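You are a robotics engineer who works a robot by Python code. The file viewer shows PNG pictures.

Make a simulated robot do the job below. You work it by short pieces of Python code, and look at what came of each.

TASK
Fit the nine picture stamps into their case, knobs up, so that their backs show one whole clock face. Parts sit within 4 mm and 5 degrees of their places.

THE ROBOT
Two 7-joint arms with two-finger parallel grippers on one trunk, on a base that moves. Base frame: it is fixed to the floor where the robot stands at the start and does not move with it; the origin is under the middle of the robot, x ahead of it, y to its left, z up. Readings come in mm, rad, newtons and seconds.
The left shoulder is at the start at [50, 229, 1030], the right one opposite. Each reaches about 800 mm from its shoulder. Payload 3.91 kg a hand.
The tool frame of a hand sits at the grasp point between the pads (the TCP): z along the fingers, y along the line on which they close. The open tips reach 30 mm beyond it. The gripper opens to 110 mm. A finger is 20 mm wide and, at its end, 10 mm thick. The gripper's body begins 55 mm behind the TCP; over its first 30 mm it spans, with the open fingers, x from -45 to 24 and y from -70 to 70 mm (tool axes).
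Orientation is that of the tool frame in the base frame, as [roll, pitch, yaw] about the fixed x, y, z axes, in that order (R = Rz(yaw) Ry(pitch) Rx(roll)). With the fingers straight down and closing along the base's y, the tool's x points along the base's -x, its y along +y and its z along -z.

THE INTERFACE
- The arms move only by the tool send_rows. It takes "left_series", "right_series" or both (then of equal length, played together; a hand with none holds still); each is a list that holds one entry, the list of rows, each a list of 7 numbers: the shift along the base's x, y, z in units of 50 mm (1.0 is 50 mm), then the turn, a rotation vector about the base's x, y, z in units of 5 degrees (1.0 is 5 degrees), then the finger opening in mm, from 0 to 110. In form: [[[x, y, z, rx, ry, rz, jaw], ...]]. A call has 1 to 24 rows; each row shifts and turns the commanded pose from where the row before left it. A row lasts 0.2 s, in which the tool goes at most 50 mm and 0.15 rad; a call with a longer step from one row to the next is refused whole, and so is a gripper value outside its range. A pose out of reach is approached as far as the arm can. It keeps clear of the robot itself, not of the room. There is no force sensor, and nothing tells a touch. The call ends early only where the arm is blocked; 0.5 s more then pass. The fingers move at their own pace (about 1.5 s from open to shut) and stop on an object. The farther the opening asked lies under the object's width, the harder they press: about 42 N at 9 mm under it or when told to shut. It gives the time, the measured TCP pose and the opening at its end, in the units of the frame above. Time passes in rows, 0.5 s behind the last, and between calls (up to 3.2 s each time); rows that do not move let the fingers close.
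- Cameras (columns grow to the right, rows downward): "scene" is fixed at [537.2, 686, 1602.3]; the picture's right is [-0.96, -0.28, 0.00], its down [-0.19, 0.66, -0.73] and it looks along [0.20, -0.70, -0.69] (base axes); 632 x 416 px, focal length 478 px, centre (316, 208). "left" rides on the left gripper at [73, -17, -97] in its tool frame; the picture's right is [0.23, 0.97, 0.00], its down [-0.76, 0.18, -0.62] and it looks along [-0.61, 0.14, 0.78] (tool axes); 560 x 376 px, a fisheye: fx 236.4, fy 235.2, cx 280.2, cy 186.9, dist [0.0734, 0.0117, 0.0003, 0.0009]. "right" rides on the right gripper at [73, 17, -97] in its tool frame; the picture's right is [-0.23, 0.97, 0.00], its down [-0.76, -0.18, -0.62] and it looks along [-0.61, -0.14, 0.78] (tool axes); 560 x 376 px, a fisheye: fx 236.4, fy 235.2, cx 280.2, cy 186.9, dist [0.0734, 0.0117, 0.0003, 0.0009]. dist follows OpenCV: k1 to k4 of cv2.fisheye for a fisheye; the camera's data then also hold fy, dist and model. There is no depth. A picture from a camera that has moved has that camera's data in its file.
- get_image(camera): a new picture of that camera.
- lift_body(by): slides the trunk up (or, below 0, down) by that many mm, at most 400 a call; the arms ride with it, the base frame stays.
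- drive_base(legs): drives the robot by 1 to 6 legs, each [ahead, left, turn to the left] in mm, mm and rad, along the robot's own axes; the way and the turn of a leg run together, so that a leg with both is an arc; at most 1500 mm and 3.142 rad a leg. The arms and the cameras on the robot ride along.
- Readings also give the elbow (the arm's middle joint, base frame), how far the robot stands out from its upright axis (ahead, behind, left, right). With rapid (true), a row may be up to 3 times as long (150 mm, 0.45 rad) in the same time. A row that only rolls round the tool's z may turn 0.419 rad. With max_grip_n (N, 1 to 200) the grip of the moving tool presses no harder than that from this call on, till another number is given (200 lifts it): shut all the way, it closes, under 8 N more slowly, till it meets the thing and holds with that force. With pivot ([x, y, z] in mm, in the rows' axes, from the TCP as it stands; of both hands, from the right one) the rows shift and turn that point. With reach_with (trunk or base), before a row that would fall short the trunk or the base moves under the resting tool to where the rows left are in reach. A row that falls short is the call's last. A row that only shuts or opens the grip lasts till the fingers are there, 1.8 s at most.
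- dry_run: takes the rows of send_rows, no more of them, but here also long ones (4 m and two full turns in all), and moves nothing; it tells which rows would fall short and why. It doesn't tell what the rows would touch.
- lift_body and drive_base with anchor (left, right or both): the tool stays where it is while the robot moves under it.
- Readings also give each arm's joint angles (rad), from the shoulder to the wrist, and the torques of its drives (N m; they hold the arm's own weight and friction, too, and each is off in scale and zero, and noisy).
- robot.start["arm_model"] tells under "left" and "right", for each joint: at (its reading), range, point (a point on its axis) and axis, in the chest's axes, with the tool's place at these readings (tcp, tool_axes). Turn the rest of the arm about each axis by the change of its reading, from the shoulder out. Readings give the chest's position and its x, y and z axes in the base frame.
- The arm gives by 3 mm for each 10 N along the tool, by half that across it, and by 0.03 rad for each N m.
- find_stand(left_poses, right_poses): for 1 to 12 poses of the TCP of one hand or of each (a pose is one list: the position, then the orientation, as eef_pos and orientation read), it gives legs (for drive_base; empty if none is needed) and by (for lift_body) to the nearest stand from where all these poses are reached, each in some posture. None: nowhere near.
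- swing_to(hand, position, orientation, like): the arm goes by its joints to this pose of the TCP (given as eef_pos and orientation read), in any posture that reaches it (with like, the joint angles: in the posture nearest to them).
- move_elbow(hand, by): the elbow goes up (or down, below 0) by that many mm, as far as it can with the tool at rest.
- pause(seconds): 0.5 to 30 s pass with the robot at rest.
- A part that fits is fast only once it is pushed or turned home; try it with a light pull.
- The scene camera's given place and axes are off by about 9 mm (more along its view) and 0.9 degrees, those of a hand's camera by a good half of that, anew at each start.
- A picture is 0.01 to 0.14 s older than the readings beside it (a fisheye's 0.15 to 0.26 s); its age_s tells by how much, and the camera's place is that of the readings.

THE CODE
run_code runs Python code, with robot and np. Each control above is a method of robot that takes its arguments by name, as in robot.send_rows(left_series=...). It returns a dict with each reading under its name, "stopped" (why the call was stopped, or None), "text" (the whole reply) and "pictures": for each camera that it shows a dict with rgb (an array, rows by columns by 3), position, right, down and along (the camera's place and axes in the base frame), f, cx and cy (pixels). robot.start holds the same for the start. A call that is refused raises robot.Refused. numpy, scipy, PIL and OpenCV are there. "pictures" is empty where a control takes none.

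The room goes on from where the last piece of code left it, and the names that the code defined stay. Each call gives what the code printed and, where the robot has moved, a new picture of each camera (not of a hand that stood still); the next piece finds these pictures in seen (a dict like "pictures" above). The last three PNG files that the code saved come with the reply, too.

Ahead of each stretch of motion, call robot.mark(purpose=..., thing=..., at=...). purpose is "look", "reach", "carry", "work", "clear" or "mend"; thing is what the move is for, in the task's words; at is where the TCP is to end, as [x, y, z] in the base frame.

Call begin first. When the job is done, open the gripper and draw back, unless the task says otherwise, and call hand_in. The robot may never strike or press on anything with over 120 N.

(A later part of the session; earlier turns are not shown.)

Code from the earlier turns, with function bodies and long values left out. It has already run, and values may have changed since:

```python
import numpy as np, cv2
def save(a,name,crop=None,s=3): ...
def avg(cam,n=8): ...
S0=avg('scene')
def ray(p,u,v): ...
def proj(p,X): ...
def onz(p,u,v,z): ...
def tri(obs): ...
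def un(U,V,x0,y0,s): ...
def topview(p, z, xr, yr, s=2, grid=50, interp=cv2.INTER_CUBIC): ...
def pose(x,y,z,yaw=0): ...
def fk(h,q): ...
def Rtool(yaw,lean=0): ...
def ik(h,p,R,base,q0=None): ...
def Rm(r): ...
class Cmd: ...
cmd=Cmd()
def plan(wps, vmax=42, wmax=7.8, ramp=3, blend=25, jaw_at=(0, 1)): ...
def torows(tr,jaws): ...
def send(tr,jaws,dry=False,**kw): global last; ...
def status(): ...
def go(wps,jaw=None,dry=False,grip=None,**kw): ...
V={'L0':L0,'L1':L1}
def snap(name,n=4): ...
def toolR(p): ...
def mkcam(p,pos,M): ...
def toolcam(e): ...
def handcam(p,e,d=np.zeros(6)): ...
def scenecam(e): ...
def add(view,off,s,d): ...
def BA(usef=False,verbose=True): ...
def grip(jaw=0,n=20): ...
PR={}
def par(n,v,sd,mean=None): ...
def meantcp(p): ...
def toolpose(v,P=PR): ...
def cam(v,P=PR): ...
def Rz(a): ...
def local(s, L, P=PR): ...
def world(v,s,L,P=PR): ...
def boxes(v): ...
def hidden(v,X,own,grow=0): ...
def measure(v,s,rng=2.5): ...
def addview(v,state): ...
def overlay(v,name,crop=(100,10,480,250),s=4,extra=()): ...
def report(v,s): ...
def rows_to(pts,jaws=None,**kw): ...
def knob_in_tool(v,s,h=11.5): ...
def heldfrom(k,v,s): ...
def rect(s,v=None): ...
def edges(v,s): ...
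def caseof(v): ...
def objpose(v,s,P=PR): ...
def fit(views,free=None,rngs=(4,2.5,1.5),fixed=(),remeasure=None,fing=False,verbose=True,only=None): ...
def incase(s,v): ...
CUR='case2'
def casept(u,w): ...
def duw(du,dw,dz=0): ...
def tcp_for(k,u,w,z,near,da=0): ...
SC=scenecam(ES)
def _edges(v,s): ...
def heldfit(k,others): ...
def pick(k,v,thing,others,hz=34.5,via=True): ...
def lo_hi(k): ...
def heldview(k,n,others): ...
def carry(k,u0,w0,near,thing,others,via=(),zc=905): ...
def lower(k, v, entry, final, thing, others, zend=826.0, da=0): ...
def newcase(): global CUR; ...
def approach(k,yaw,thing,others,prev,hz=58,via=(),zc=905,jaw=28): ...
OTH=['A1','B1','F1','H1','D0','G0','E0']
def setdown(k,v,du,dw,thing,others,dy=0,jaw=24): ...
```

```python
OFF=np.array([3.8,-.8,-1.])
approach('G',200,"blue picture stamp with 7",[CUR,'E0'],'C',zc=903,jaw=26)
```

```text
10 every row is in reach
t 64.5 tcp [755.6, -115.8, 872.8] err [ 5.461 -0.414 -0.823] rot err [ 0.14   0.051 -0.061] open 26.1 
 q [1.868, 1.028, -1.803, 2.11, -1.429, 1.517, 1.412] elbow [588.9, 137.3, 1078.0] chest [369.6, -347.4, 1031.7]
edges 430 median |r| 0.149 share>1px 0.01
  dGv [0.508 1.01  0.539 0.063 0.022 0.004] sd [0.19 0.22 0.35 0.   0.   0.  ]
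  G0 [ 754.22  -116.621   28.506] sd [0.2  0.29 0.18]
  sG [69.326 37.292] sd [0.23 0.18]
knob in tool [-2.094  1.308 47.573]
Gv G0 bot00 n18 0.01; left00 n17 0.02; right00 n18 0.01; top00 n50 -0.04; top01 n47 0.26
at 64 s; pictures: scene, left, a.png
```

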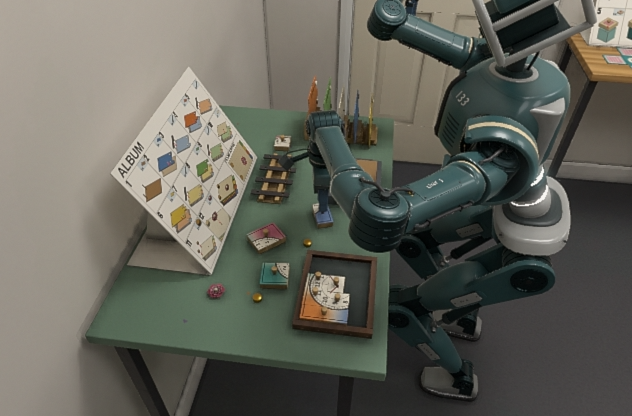

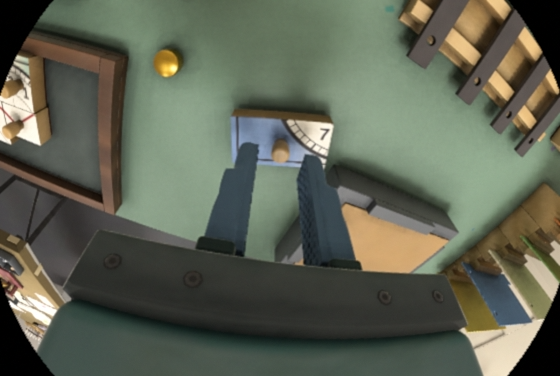

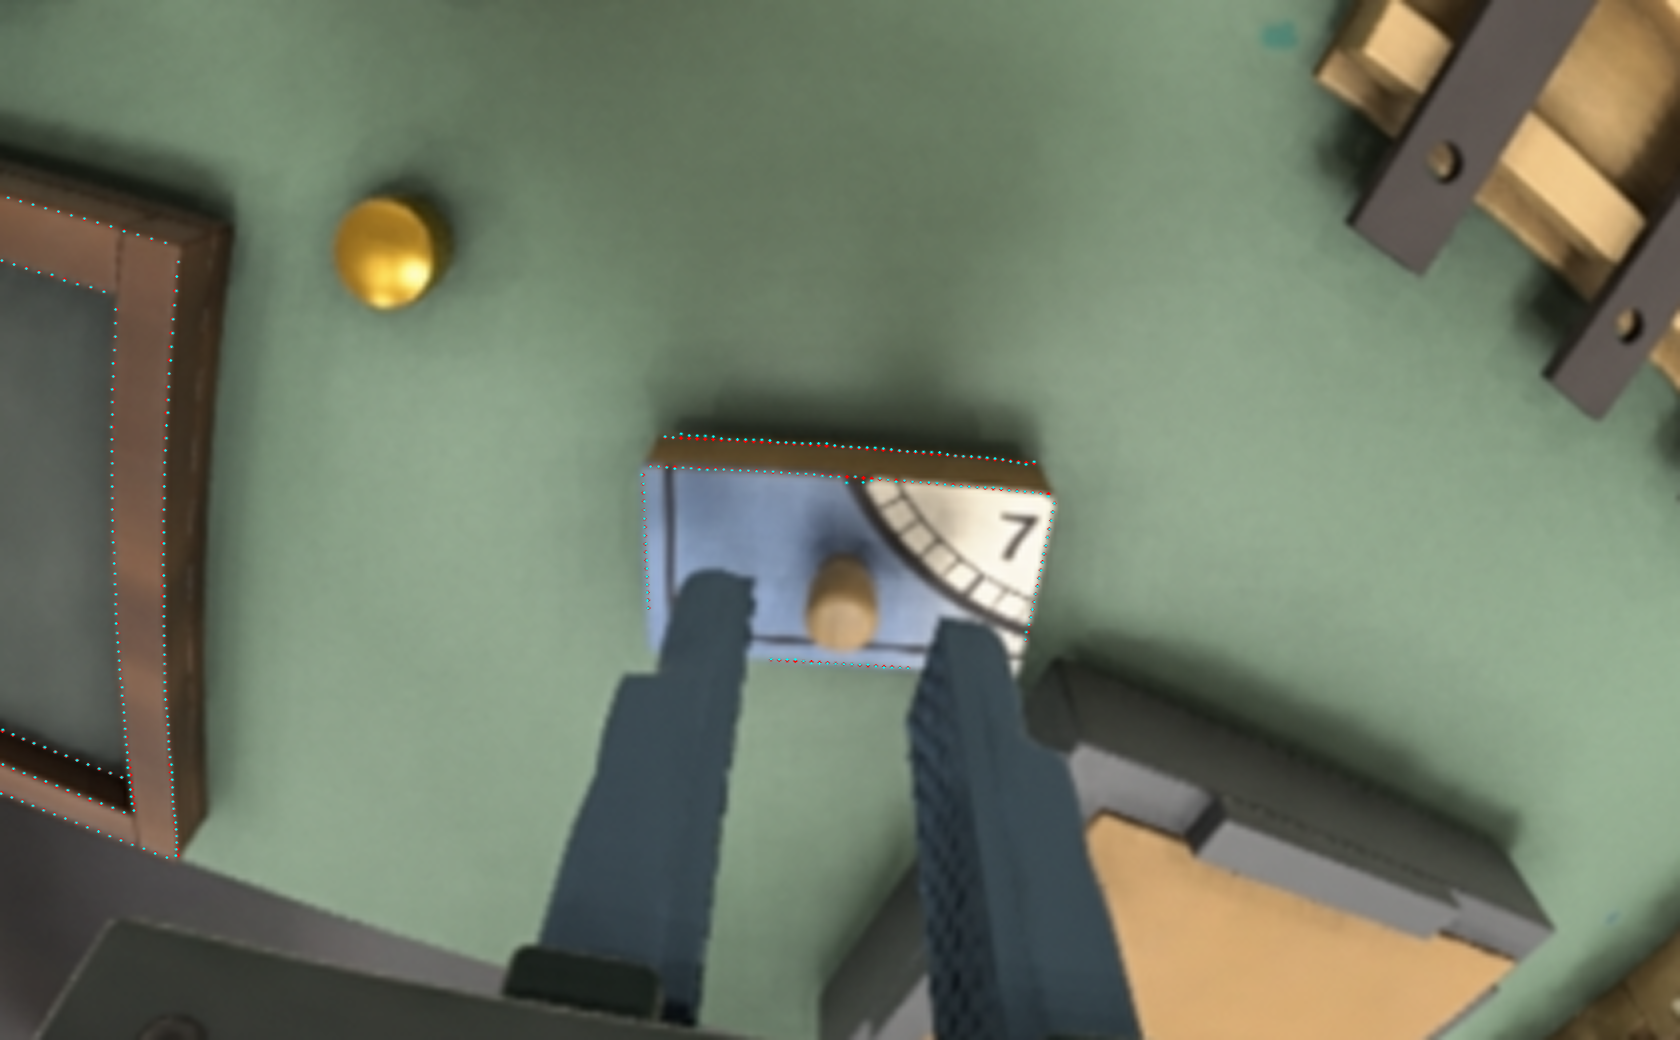

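```python
pick('G','Gv',"blue picture stamp with 7",[CUR,'F1','C1'])
```

```text
true-cmd [5.664 0.541 0.077] move [ -1.583  -1.776 -24.577]
t 67.2 tcp [752.1, -117.5, 848.5] err [ 3.543 -0.338 -0.545] rot err [ 0.14   0.051 -0.176] open 10.7 
 q [1.813, 1.023, -1.826, 2.128, -1.491, 1.466, 1.435] elbow [595.1, 138.4, 1068.3] chest [369.6, -347.3, 1031.7]
before [  -2.048   -1.698  -33.528 -171.334    0.       0.   ] true-cmd [ 4.295 -1.862 -0.903]
edges 412 median |r| 0.137 share>1px 0.0
  Gh [  -1.949    0.123  -33.618 -171.486   -0.081    0.349] sd [0.1  0.09 0.19 0.21 0.41 0.31]
Gg Gh bot00 n3 -0.07; left00 n25 -0.06; right00 n23 -0.04; top00 n59 -0.07; top01 n55 0.13
at 67 s; pictures: scene, left, a.png
```

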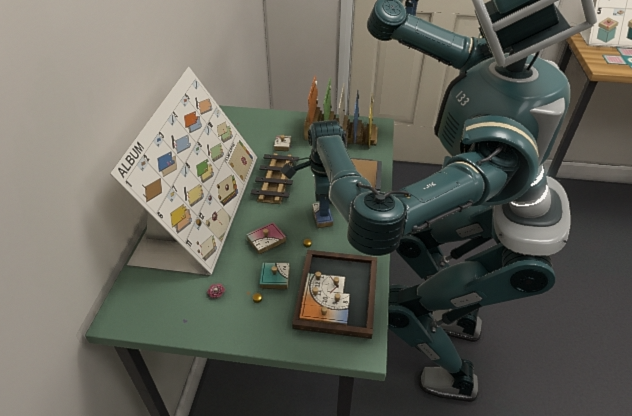

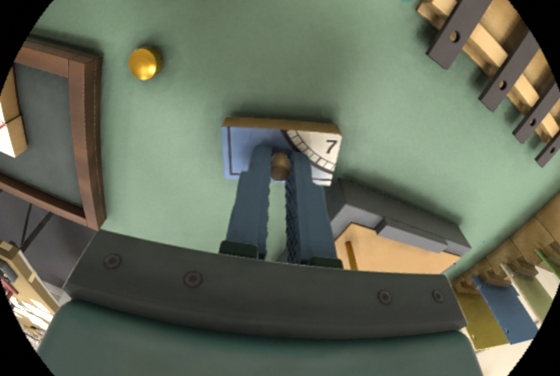

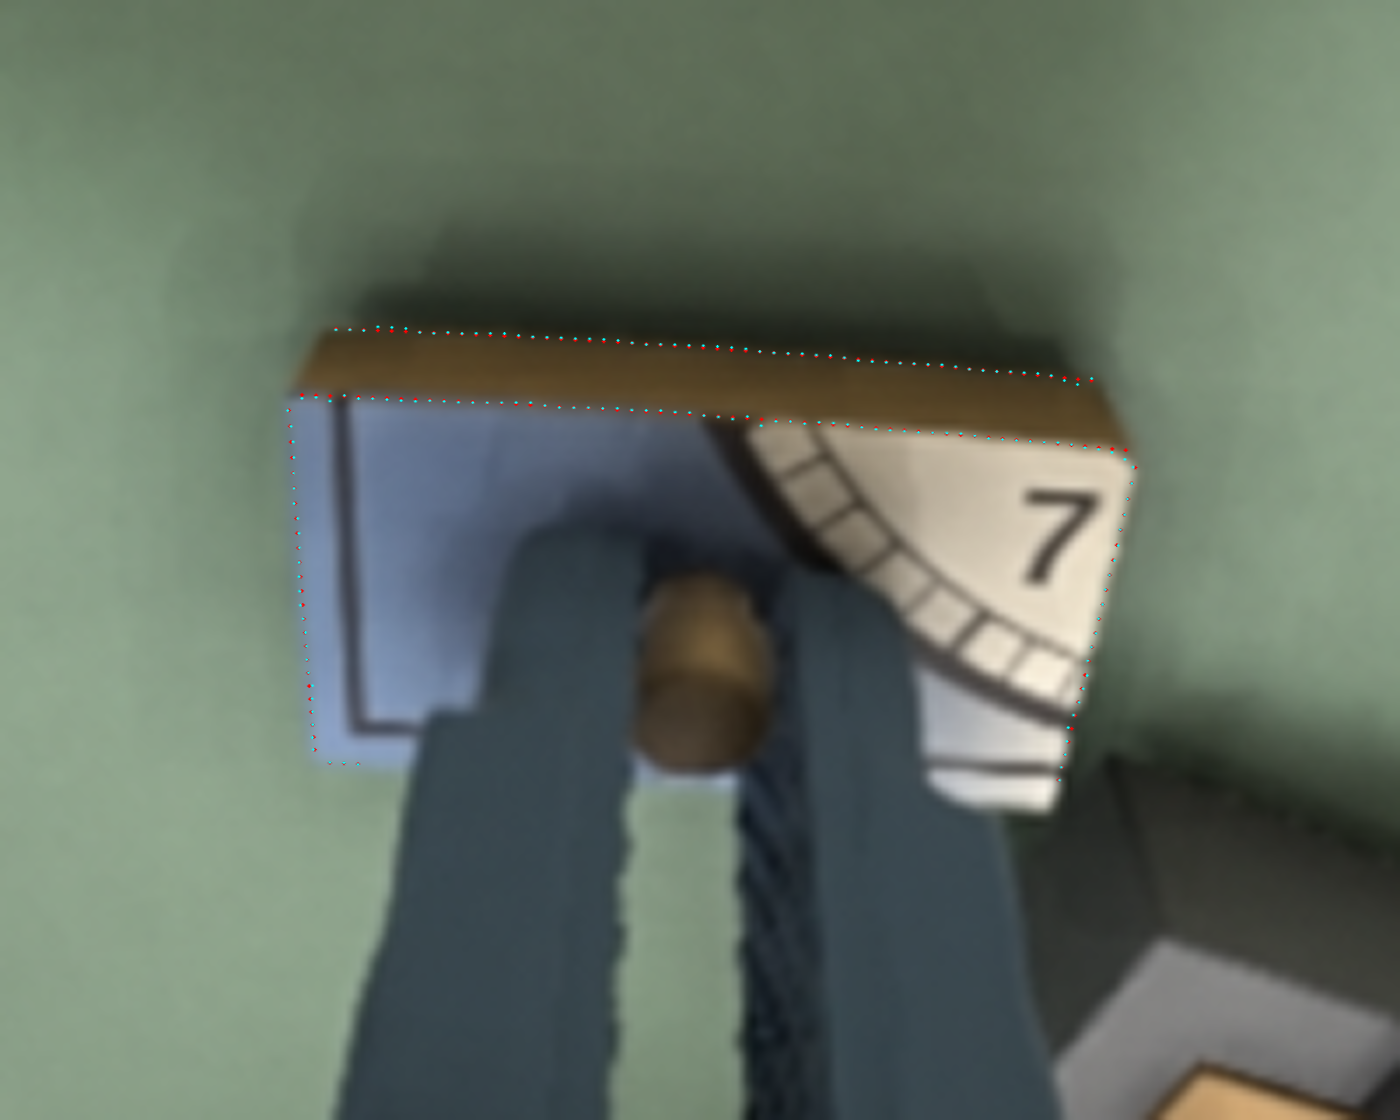

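```python
def carry(k,u0,w0,near,thing,others,via=(),zc=905,zt=844.5):
    w_,h_=PR['s'+k];t,yaw=tcp_for(k,u0+w_/2,w0+h_/2,zt,near);print(t,yaw)
    w=[(np.r_[cmd.p[:2],zc],cmd.yaw,0)]+list(via)+[(np.r_[t[:2],zc],yaw,0),(t,yaw,0)]
    tr=plan(w,blend=22,vmax=36,ramp=4);rows=torows(tr,[0]*len(tr));txt=robot.dry_run(left_series=[rows[:24]])['text'];print(len(rows),txt)
    if 'every row' not in txt:return
    robot.mark(purpose="carry",thing=thing,at=list(t));send(tr,[0]*len(tr));heldview(k,k+'a',others)
OFF=np.array([4.2,0,-1.3]);OTH=['A1','B1','F1','H1','C1']
carry('G',2.5,95.8,180,"blue picture stamp with 7",OTH,zc=906,zt=838.5)
```

```text
[599.599 133.985 873.418] 180.1369767344578
14 every row is in reach
t 70.4 tcp [603.4, 133.0, 871.8] err [ 3.801 -0.985 -1.618] rot err [-0.091  0.172 -0.137] open 10.6 
 q [1.714, 2.014, -1.562, 2.204, -1.538, 1.719, 0.197] elbow [309.8, 170.7, 1016.9] chest [370.2, -347.3, 1032.3]
edges 596 median |r| 0.155 share>1px 0.0
  dGa [ 0.518  0.928  0.858 -0.023  0.027  0.454] sd [0.1  0.09 0.13 0.   0.   0.  ]
true-cmd [ 4.234 -0.348 -0.756] 
held u 2.9..72.2  w 95.9..133.2  ang 0.32  z 839.0
Ga case5 bot00 n44 -0.20; bot01 n32 0.11; bot10 n52 0.02; left00 n4 0.51; left10 n69 0.28; right00 n69 -0.09; right01 n66 0.17; right10 n72 0.04; top00 n7 -0.24; top01 n2 1.09
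Ga Gh bot00 n3 -0.21; left00 n25 0.25; right00 n22 0.16; top00 n59 0.10; top01 n55 0.49
Ga B1 bot00 n23 0.07; left00 n54 -0.13
Ga F1 right00 n13 -0.40
Ga H1 bot00 n28 0.03; right00 n9 -0.24
Ga C1 bot00 n29 0.07; right00 n23 0.59
at 70 s; pictures: scene, left, a.png
```

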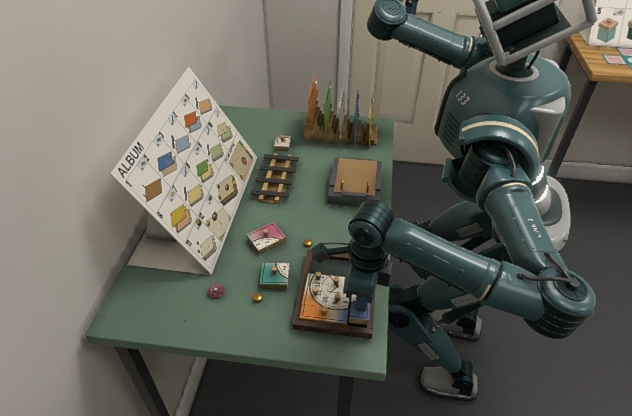

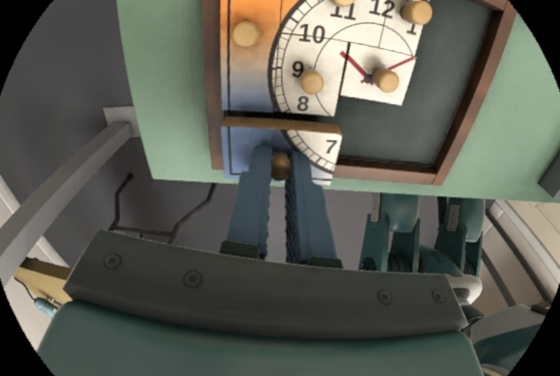

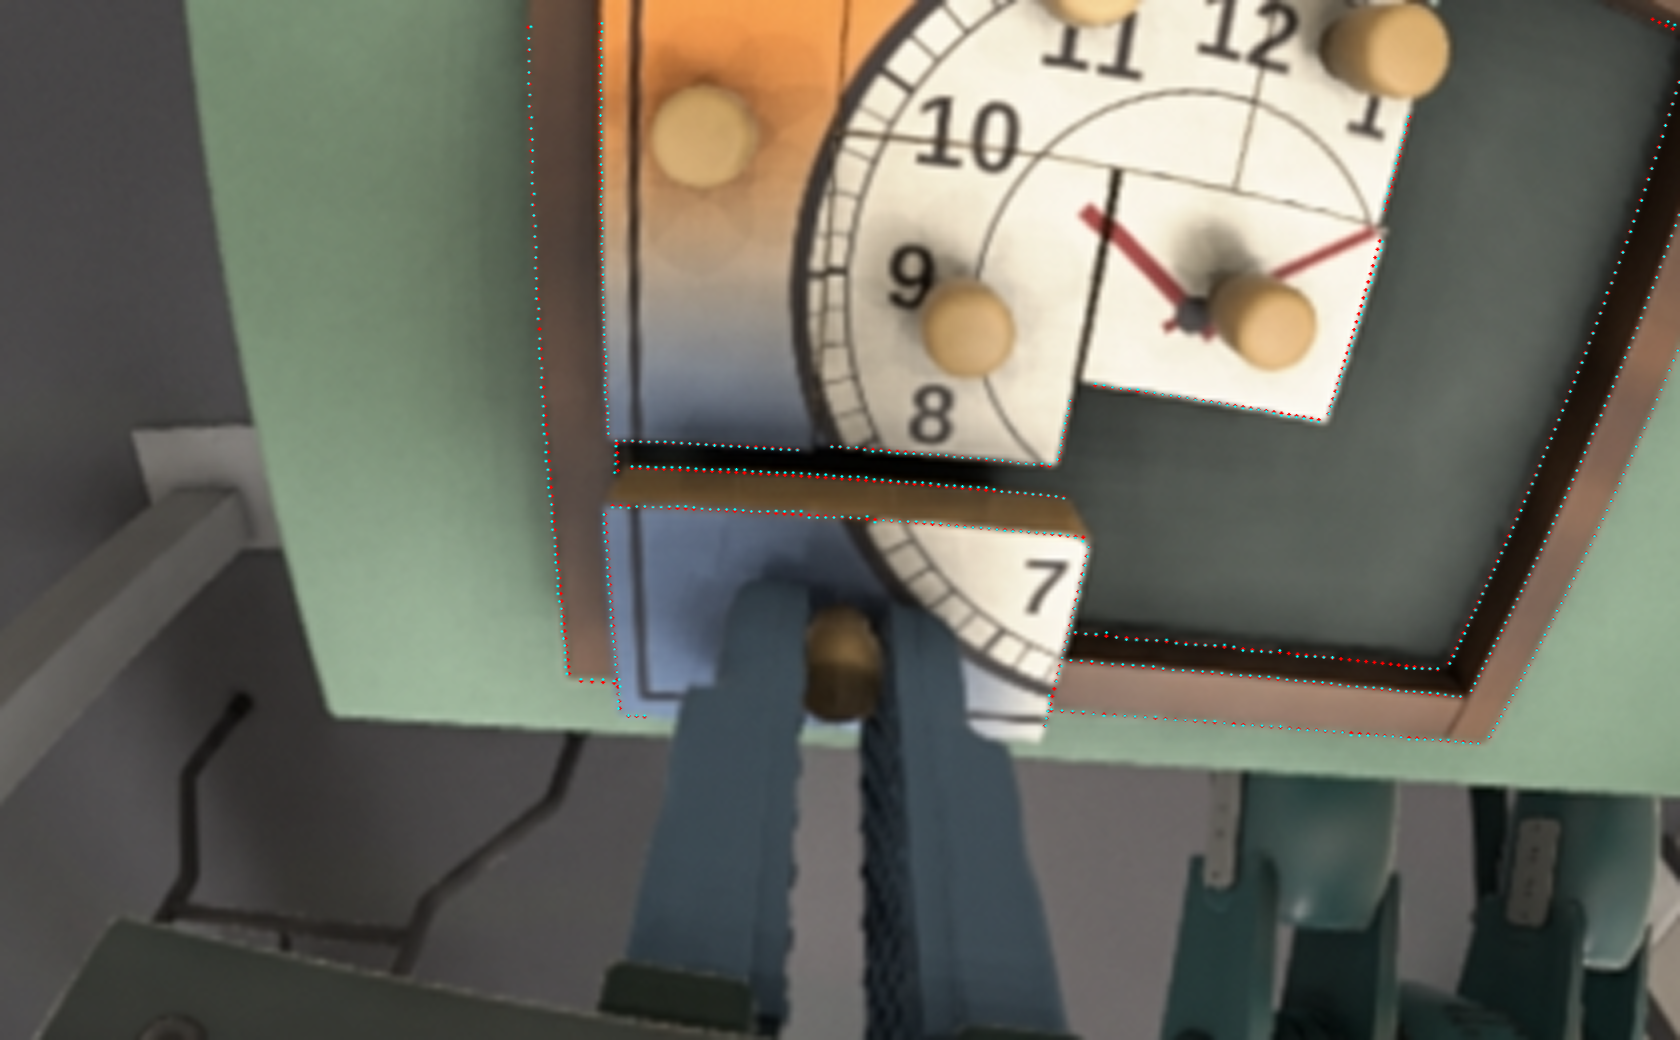

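```python
def nudge(k,v,steps,thing,others,n,da=0):
    q=incase(k+'h',v);w_,h_=PR['s'+k];cur=np.array([q[0]-w_/2,q[1]-h_/2,q[3]]);p0=cmd.p.copy();y=cmd.yaw-q[2]+da
    pts=[(p0+duw(*(np.array(s)-cur)),y) for s in steps]
    robot.mark(purpose="carry",thing=thing,at=list(pts[-1][0]));rows_to(pts);heldview(k,n,others)
nudge('G','Ga',[(2.3,94.5,836.8),(1.8,92.4,835.6)],"blue picture stamp with 7",OTH,'Gb')
```

```text
t 71.0 tcp [606.2, 134.3, 867.9] err [ 3.264 -1.294 -2.08 ] rot err [-0.023  0.115  0.066] open 10.6 
 q [1.709, 2.005, -1.571, 2.192, -1.545, 1.709, 0.192] elbow [309.2, 172.0, 1018.1] chest [370.3, -347.3, 1032.3]
edges 621 median |r| 0.145 share>1px 0.0
  dGb [-1.268 -0.401  0.208 -0.061  0.     0.157] sd [0.09 0.08 0.12 0.   0.   0.  ]
true-cmd [ 2.592 -1.256 -1.915] 
held u 2.5..71.8  w 94.1..131.4  ang -0.09  z 834.4
Gb case5 bot00 n46 -0.19; bot01 n40 0.07; bot10 n53 -0.01; left00 n2 0.48; left10 n71 0.36; right00 n71 -0.07; right01 n67 0.16; right10 n73 0.05; top00 n9 -0.14; top01 n4 -0.04
Gb Gh bot00 n3 -0.27; left00 n25 0.22; right00 n23 0.10; top00 n59 0.11
Gb B1 bot00 n24 -0.19; left00 n57 -0.10
Gb F1 right00 n13 -0.48
Gb H1 bot00 n29 0.13; right00 n9 -0.18
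Gb C1 bot00 n29 0.12; right00 n24 0.59
at 71 s; pictures: scene, left, a.png
```

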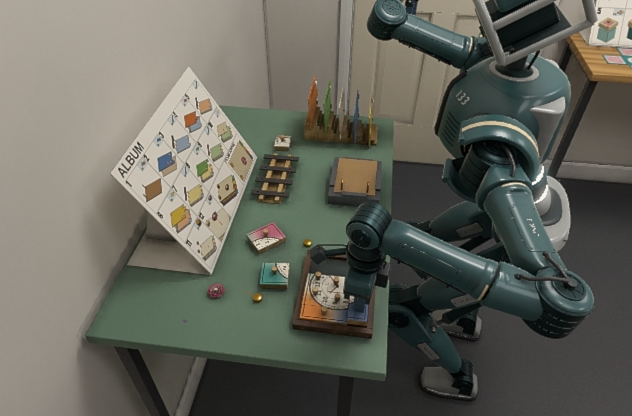

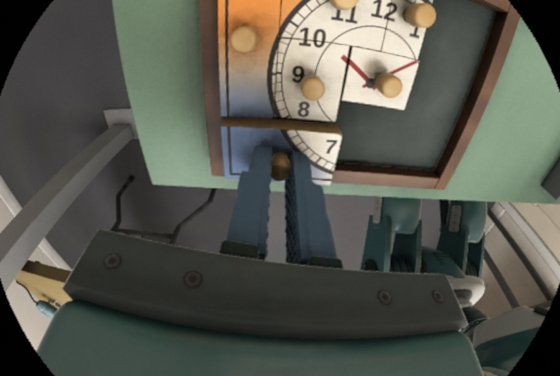

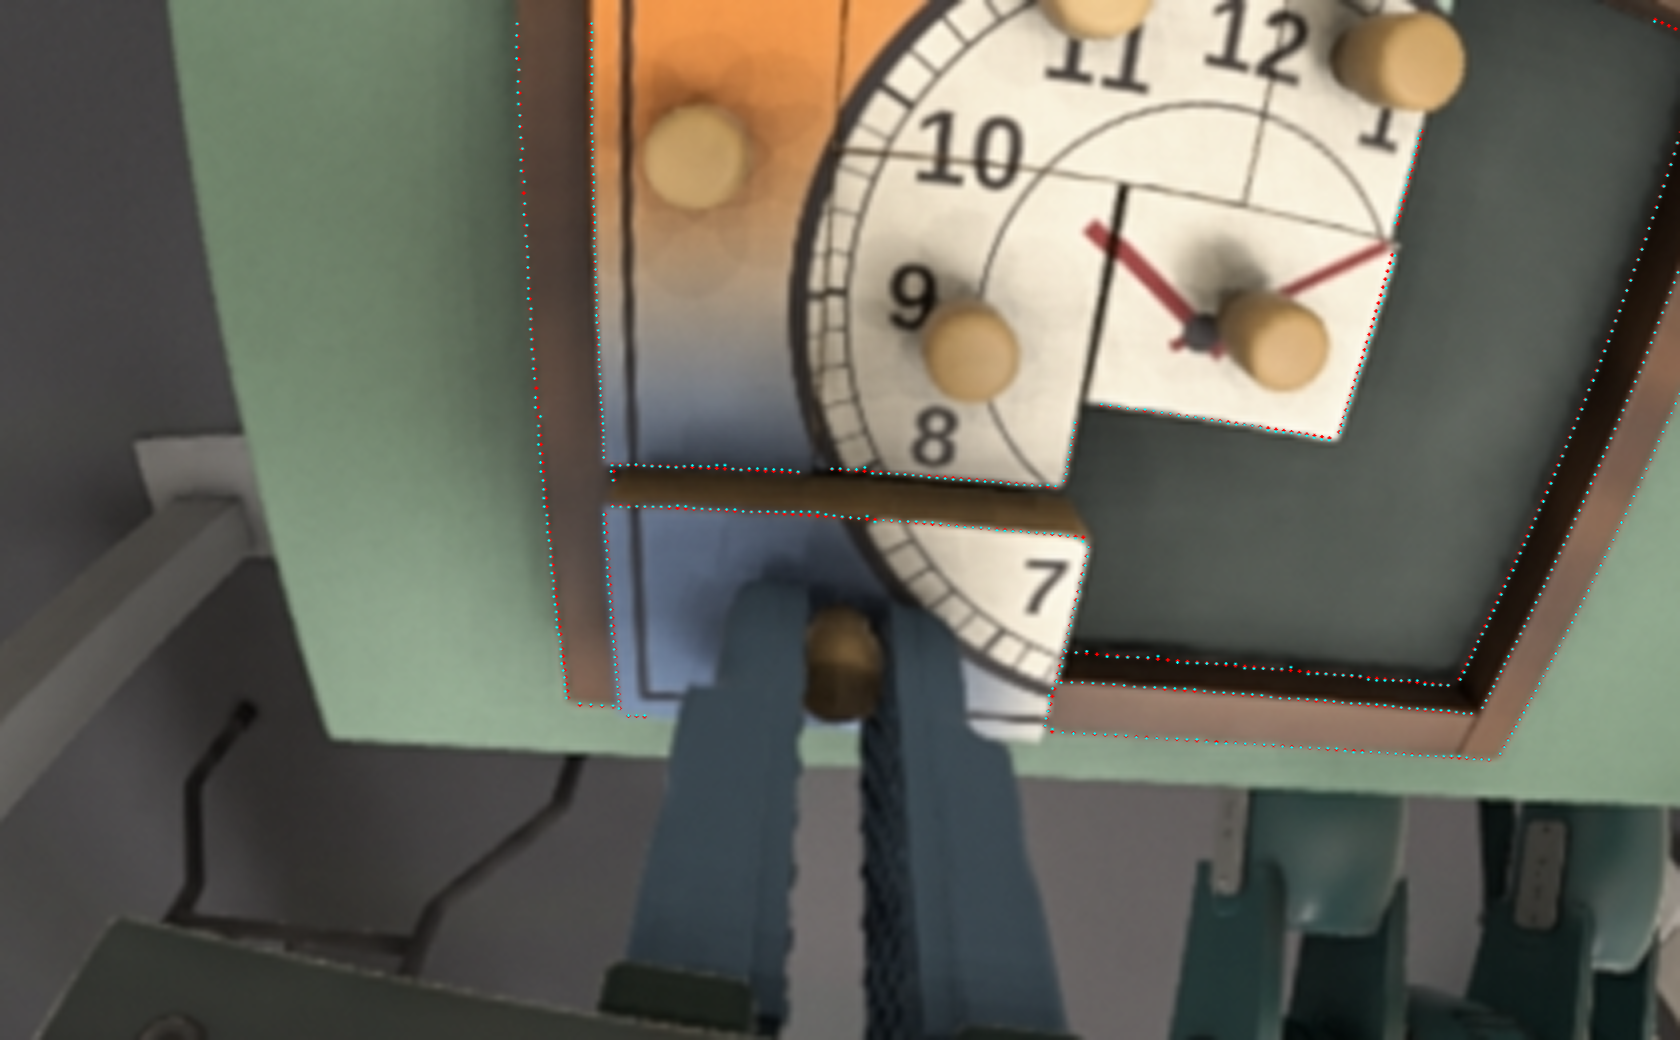

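```python
nudge('G','Gb',[(1.9,92.4,834.4),(1.8,92.4,833),(1.6,92.5,830),(.8,92.6,826.8)],"blue picture stamp with 7",OTH,'Gc')
```

```text
t 72.2 tcp [606.7, 136.3, 860.5] err [ 2.518 -1.156 -1.836] rot err [0.091 0.344 0.143] open 10.6 
 q [1.696, 2.002, -1.592, 2.183, -1.557, 1.684, 0.19] elbow [312.5, 174.4, 1012.9] chest [370.0, -347.4, 1032.3]
edges 635 median |r| 0.147 share>1px 0.03
  dGc [-0.058  0.604  0.906 -0.151 -0.057  0.081] sd [0.09 0.07 0.11 0.   0.   0.  ]
true-cmd [ 3.487 -1.225 -0.844] 
held u 0.9..70.2  w 91.8..129.1  ang 0.00  z 827.9
Gc case5 bot00 n48 -0.15; bot01 n43 0.16; bot10 n59 -0.07; left10 n75 0.44; right00 n71 -0.07; right01 n69 0.16; right10 n72 0.05; top00 n12 -0.05; top01 n15 1.55
Gc Gh bot00 n3 0.62; left00 n25 0.28; right00 n23 0.08; top00 n32 0.14
Gc B1 left00 n62 -0.16
Gc F1 right00 n16 -0.36
Gc H1 bot00 n29 0.10; right00 n10 -0.11
Gc C1 bot00 n30 0.21; right00 n24 0.65
at 72 s; pictures: scene, left, a.png
```

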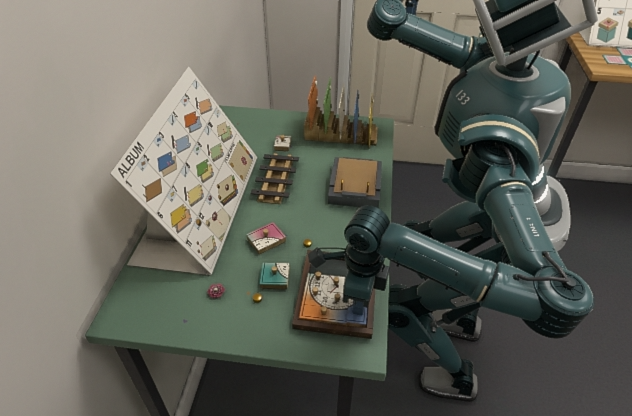

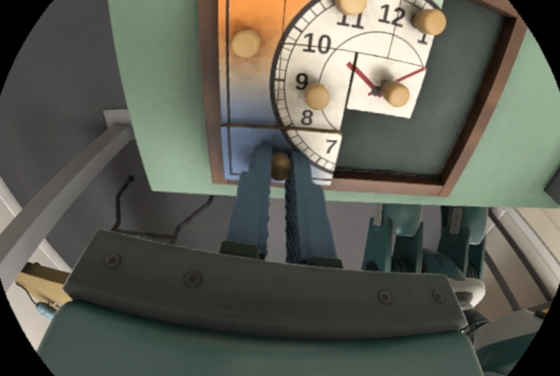

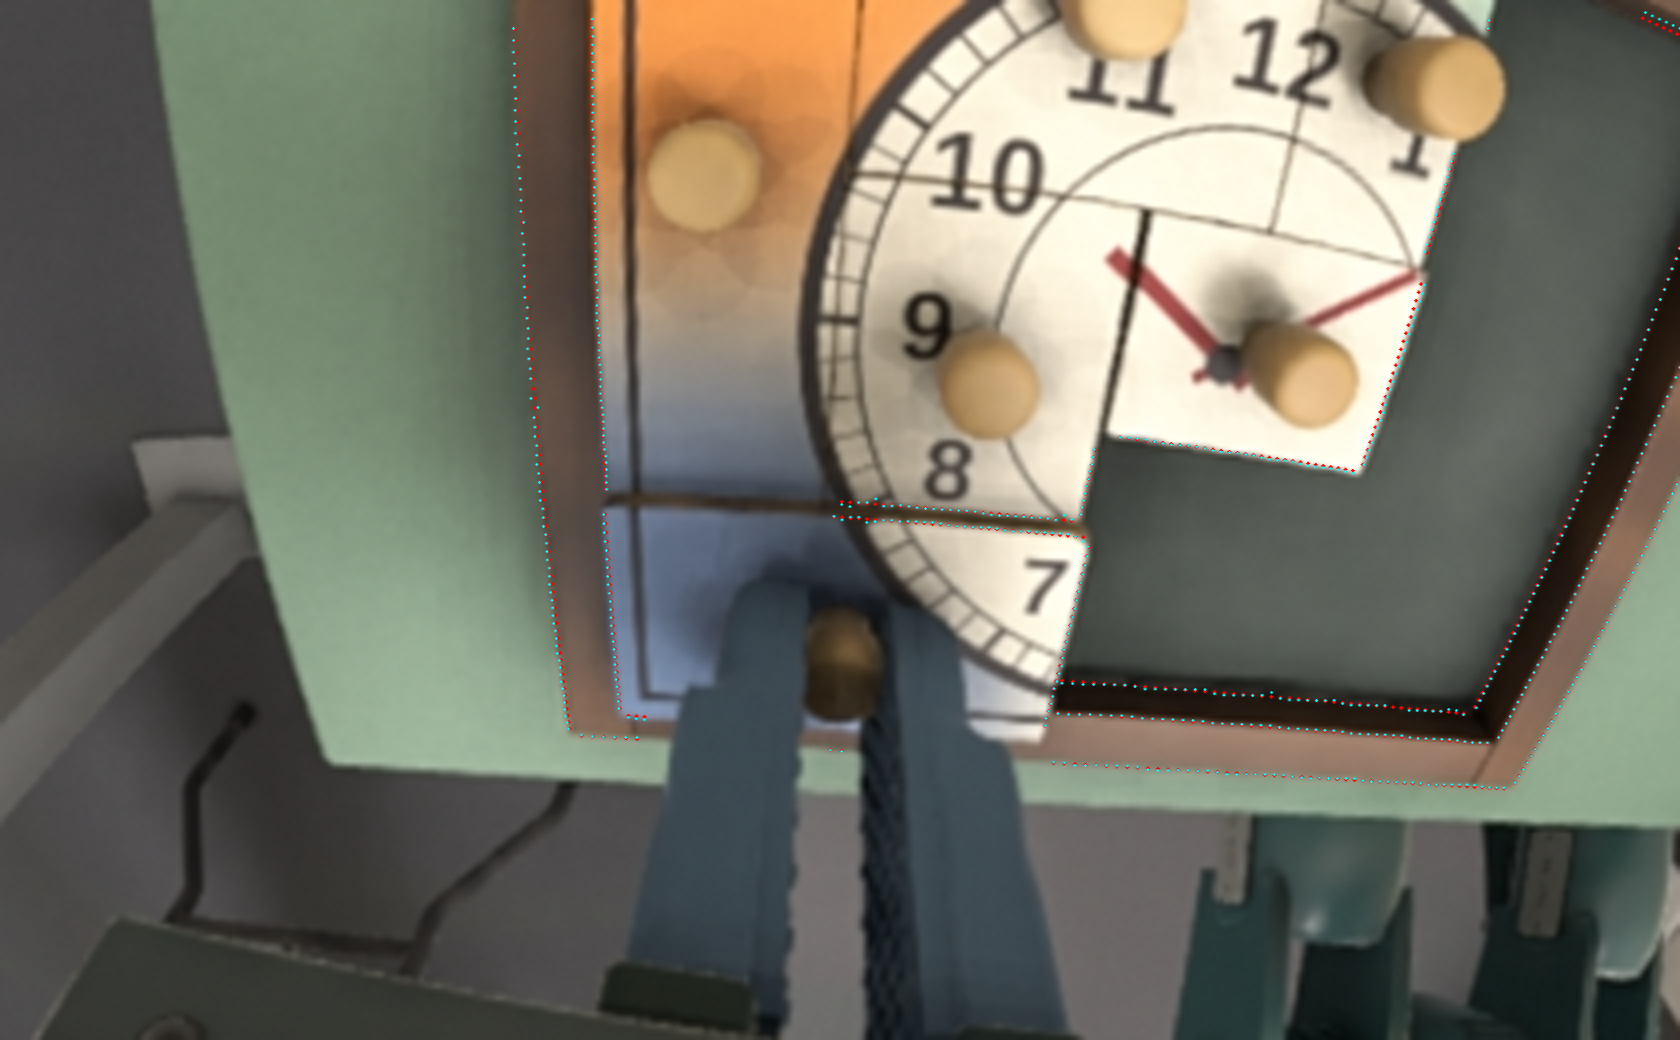

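```python
setdown('G','Gc',-.3,.5,"blue picture stamp with 7",OTH)
# where the card rack stands beside the last white stamp
c=cam('F1')
for n,a,b in [('orange near top',(590,1197),(1108,222)),('orange near low',(345,822),(1100,400))]:
    pass
save(S0['rgb'],'b.png',(270,65,390,160),12);save(V['L1']['rgb'],'c.png',(0,40,100,190),9)
```

```text
t 73.1 tcp [606.9, 136.3, 856.3] err [ 3.257 -1.377 -1.861] rot err [ 0.034 -0.229  0.086] open 23.0 
 q [1.693, 2.012, -1.6, 2.192, -1.569, 1.662, 0.185] elbow [306.3, 173.5, 1017.3] chest [370.3, -347.3, 1032.3]
edges 630 median |r| 0.153 share>1px 0.03
  dGr [-0.036  0.048 -0.49  -0.032 -0.128  0.006] sd [0.56 0.56 0.11 0.   0.   0.  ]
  case6 [661.475  93.072   8.456] sd [0.57 0.57 0.12]
  G1 [ 36.009 110.558  -0.296] sd [0.13 0.3  0.66]
true-cmd [ 3.976 -1.214 -1.718] 
 G u 1.3..70.7  w 91.9..129.2  ang -0.30  z 823.9
Gr G1 bot00 n3 -0.04; left00 n13 0.05; right00 n16 1.79
at 73 s; pictures: scene, left, a.png, b.png, c.png
```

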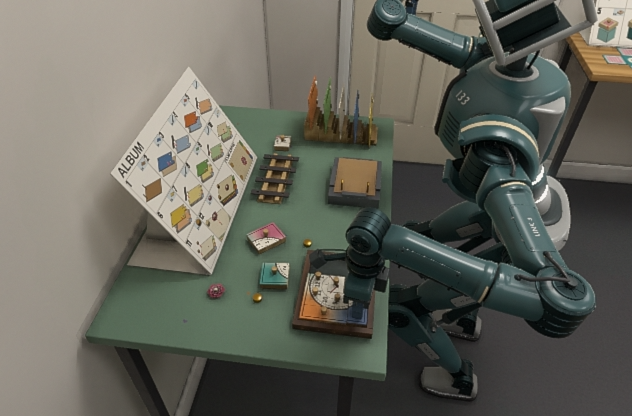

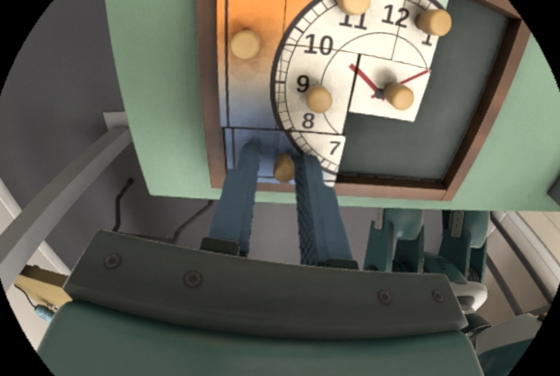

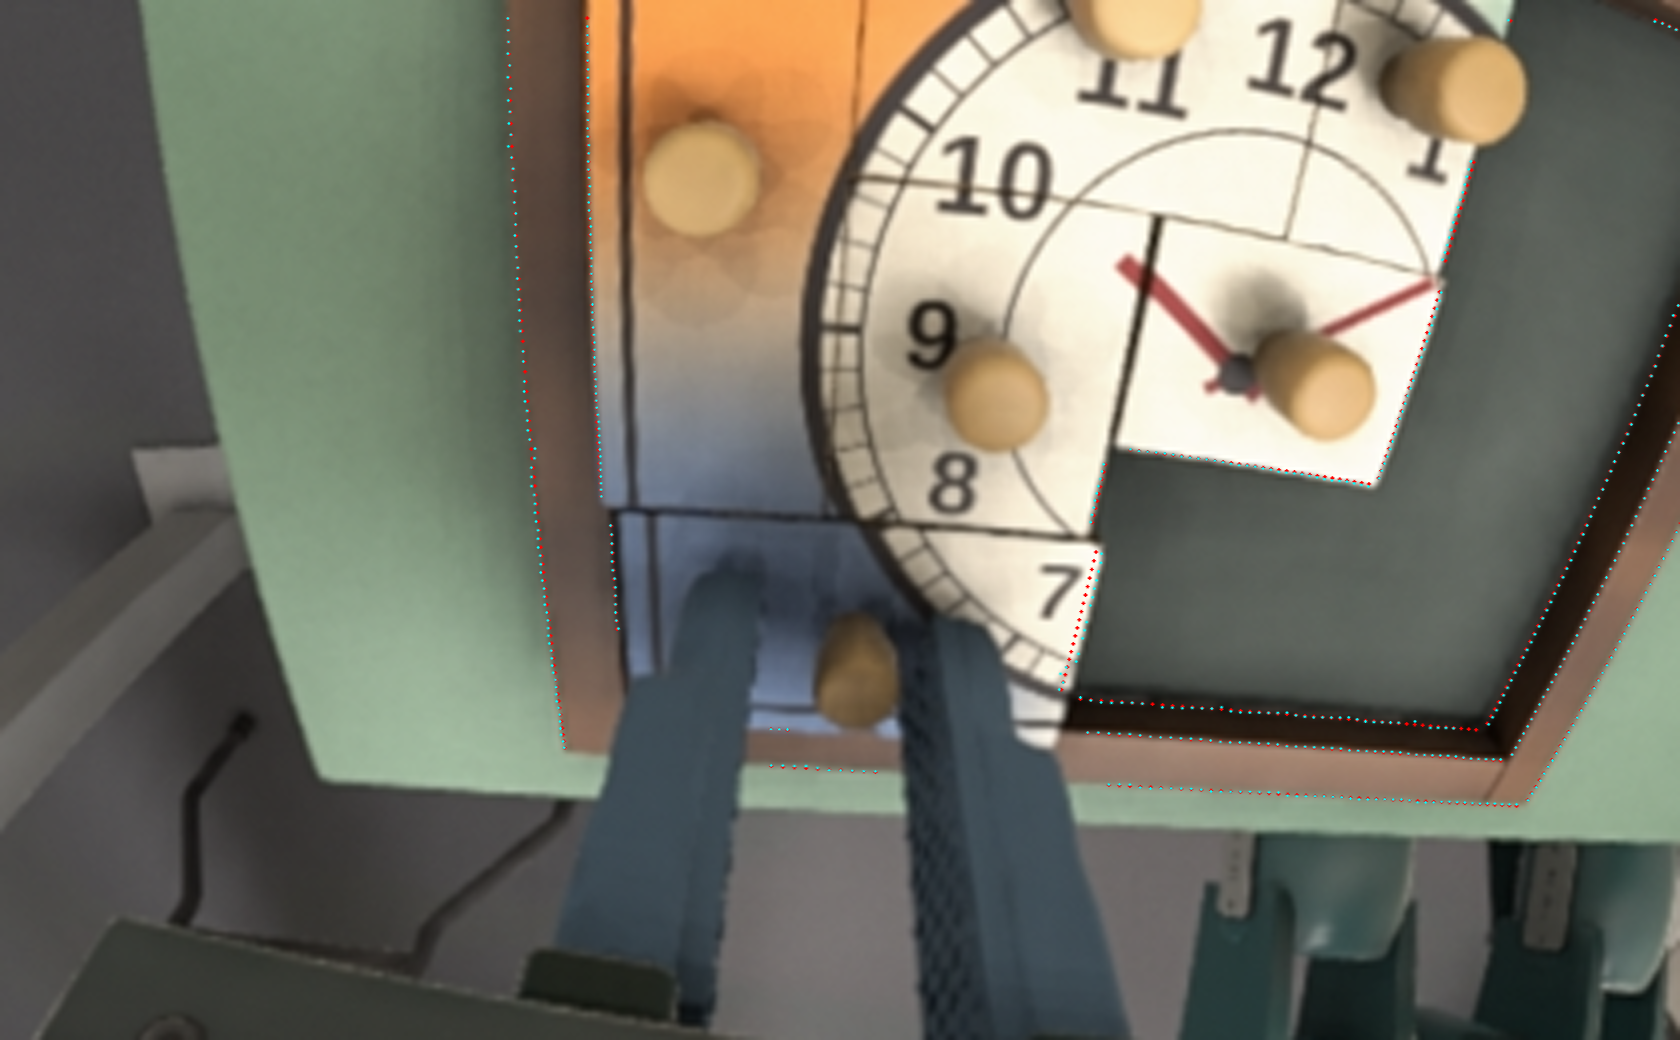

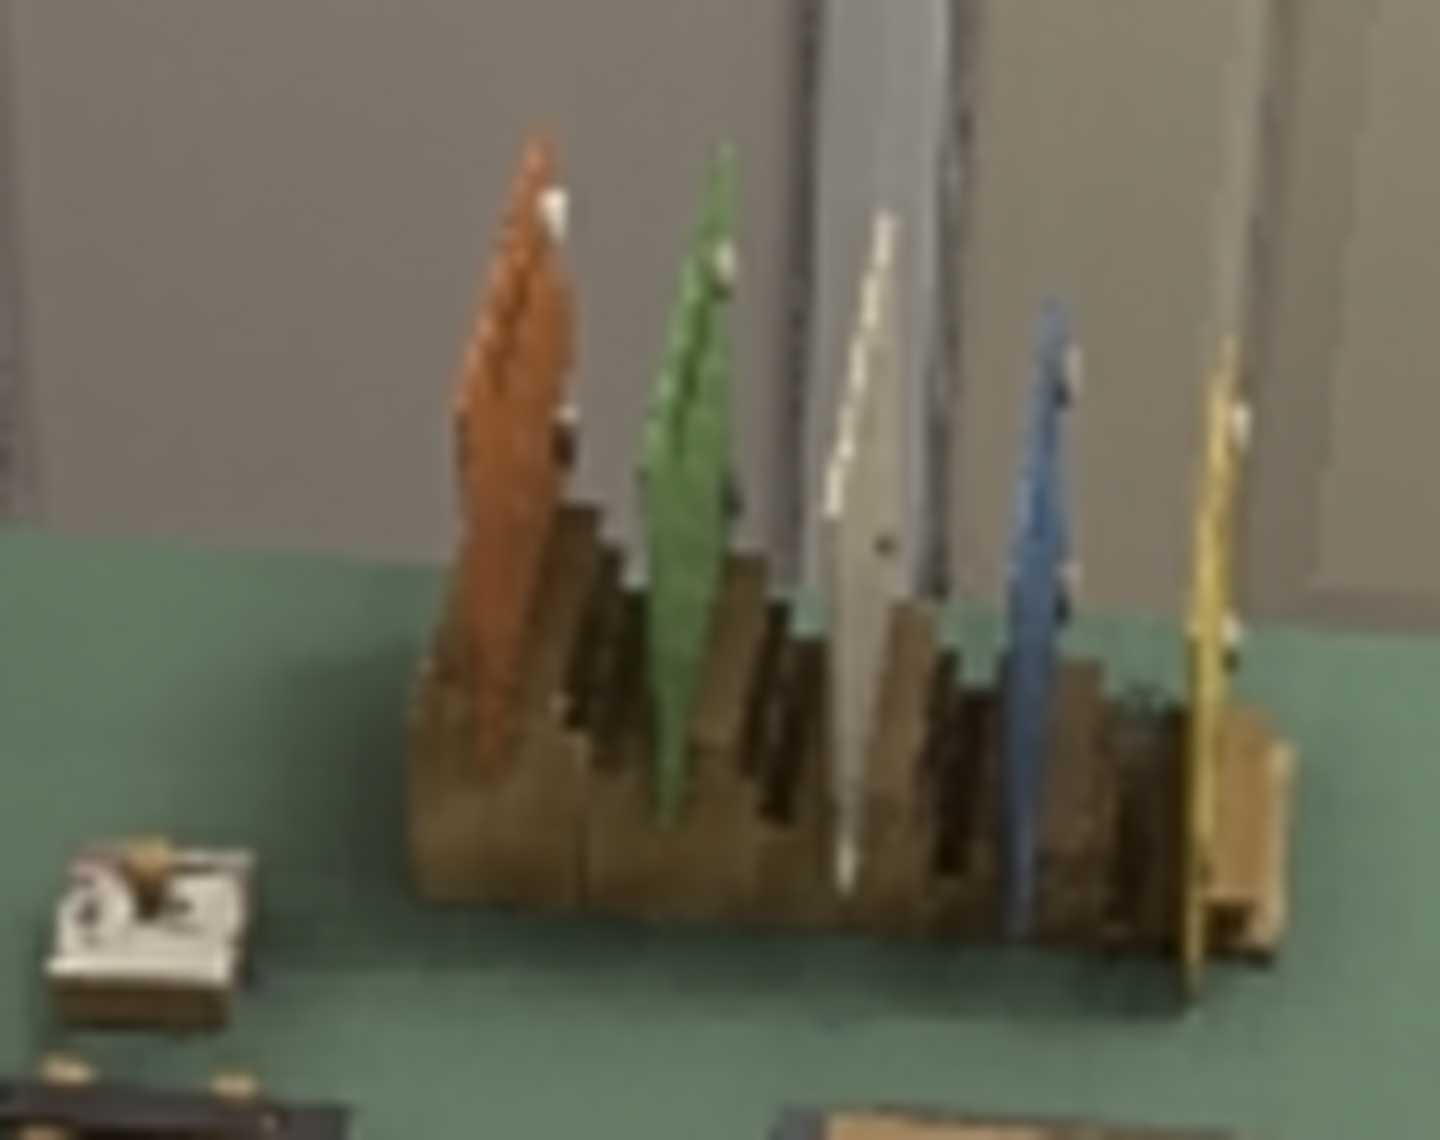

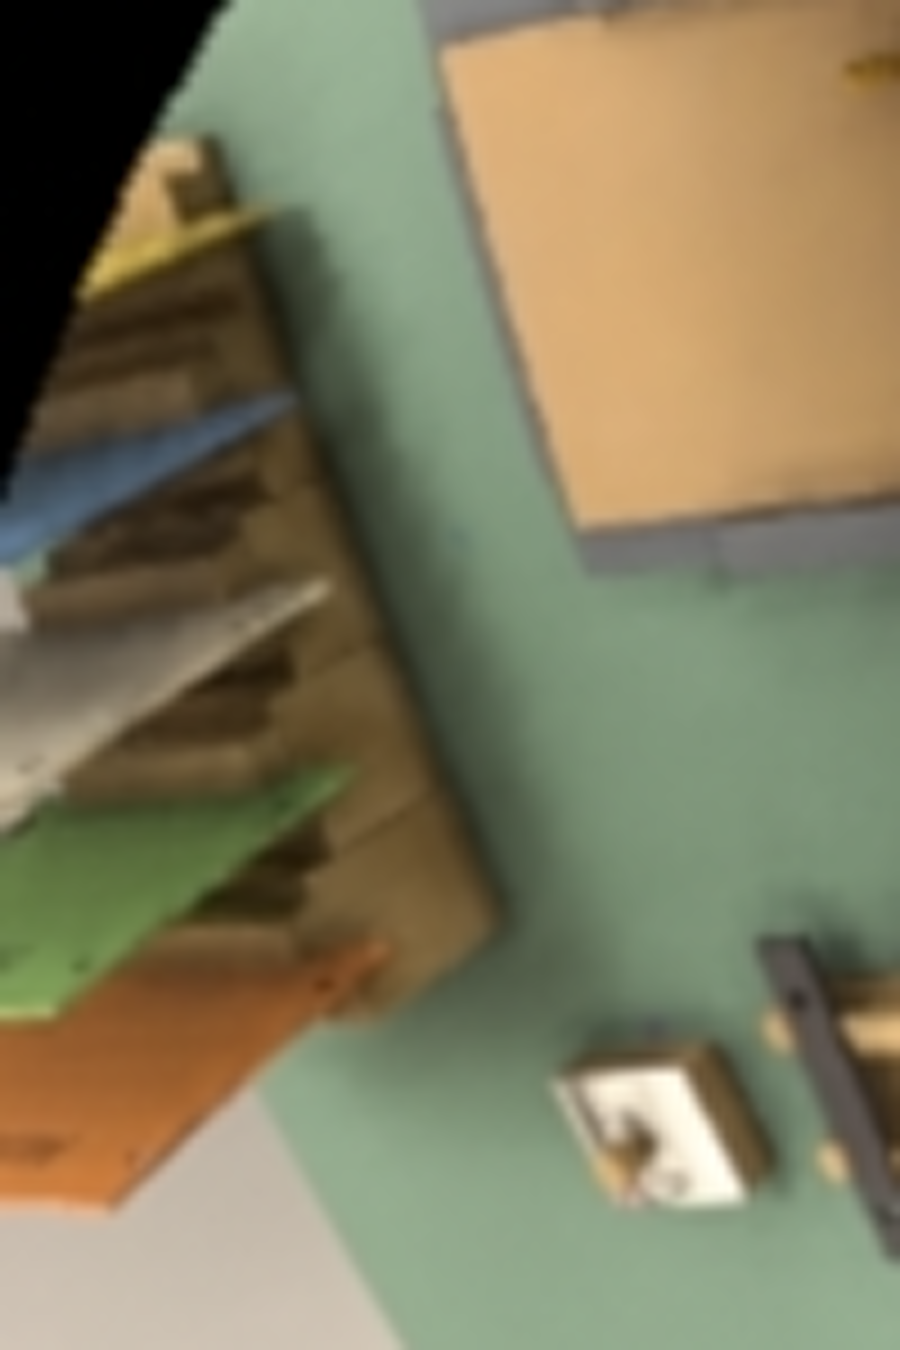

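```python
par('G1',[37.1,110.7,-.2],[1,1,1]);fit(['Gr'],free=['G1'],rngs=(1.5,1.5));print(rect('G1','Gr'))
cF,cL=cam('F1'),cam('L1')
for n,f,l,s in [('orange near top',(590,1197),(115,1210),(458,412)),('orange near low',(345,822),(388,942),(490,778)),('block top',(455,778),(375,1020),(418,690)),('green near top',(393,1243),(58,1018),(645,470))]:
    print(n,*tri([(cF,*un(*f,420,120,6)),(cL,*un(*l,0,40,9)),(SC,*un(*s,270,65,12))]))
print('orange far top',*tri([(cF,*un(752,1178,420,120,6)),(SC,*un(540,125,270,65,12))]))
print('poster br',onz(cF,*un(520,66,420,120,6),800),'strip end',onz(cF,*un(143,555,420,120,6),835),onz(cF,*un(488,190,420,120,6),835))
print('I',PR['I0'],PR['sI'],tri([(cF,*un(543,503,420,120,6)),(SC,*un(148,855,270,65,12)),(cL,*un(620,1180,0,40,9))]))
```

```text
edges 645 median |r| 0.153 share>1px 0.01
  G1 [ 37.3   110.491   0.149] sd [0.1  0.26 0.57]
u 2.6..72.0  w 91.8..129.1  ang 0.15  z 823.9
orange near top [ 877.13  -392.202  947.124] [np.float64(0.7546726042577155), np.float64(1.6944211384984798), np.float64(2.2820221188440546)]
orange near low [ 870.494 -396.029  850.009] [np.float64(1.1305139285659318), np.float64(2.8619627672344596), np.float64(3.559490615123944)]
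block top [ 895.765 -416.541  850.656] [np.float64(2.048205258250664), np.float64(3.994859777338842), np.float64(5.914504151912939)]
green near top [ 836.332 -398.498  936.329] [np.float64(0.451107307036725), np.float64(1.405308046389559), np.float64(1.5518755598101193)]
orange far top [ 898.882 -522.402  947.237] [np.float64(2.1046464719337172), np.float64(2.1046464719339366)]
poster br [ 994.904 -294.874  800.   ] strip end [ 882.309 -280.256  835.   ] [ 966.955 -266.83   835.   ]
I [ 945.976 -369.924  102.614] [41.464 53.156] (array([ 946.554, -363.981,  833.08 ]), [np.float64(0.835690388720258), np.float64(2.1980727456593354), np.float64(1.9719827619105774)])
at 73 s; pictures: none, as the robot has not moved
```

```python
par('I0',[946.8,-366,102.6],[5,5,5]);par('sI',[41.3,51.3],[1,2])
OFF=np.array([3.5,-.8,-1.2])
approach('I',197,"picture stamp with 5, 6",[],'G',zc=912,jaw=26,via=[((935,-275,914),195,0)])
```

```text
20 every row is in reach
t 77.5 tcp [946.2, -365.8, 869.5] err [ 2.9   -0.6   -4.323] rot err [0.252 0.077 0.131] open 25.3 
 q [1.625, -0.068, -1.567, 0.75, -1.536, 1.614, 1.122] elbow [726.8, -157.7, 1046.3] chest [369.3, -347.1, 1030.9]
edges 113 median |r| 0.11 share>1px 0.04
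  dIv [ 0.005  0.033 -0.044 -0.003  0.016 -0.   ] sd [0.6  0.6  0.58 0.   0.   0.  ]
  I0 [ 946.422 -368.267  102.748] sd [0.67 0.63 0.28]
  sI [41.141 51.07 ] sd [0.23 0.28]
knob in tool [-1.208  2.47  43.266]
Iv I0 bot00 n10 -0.01; left00 n17 0.00; right00 n38 -0.05; right01 n35 0.18; top00 n13 0.01
at 78 s; pictures: scene, left, a.png
```

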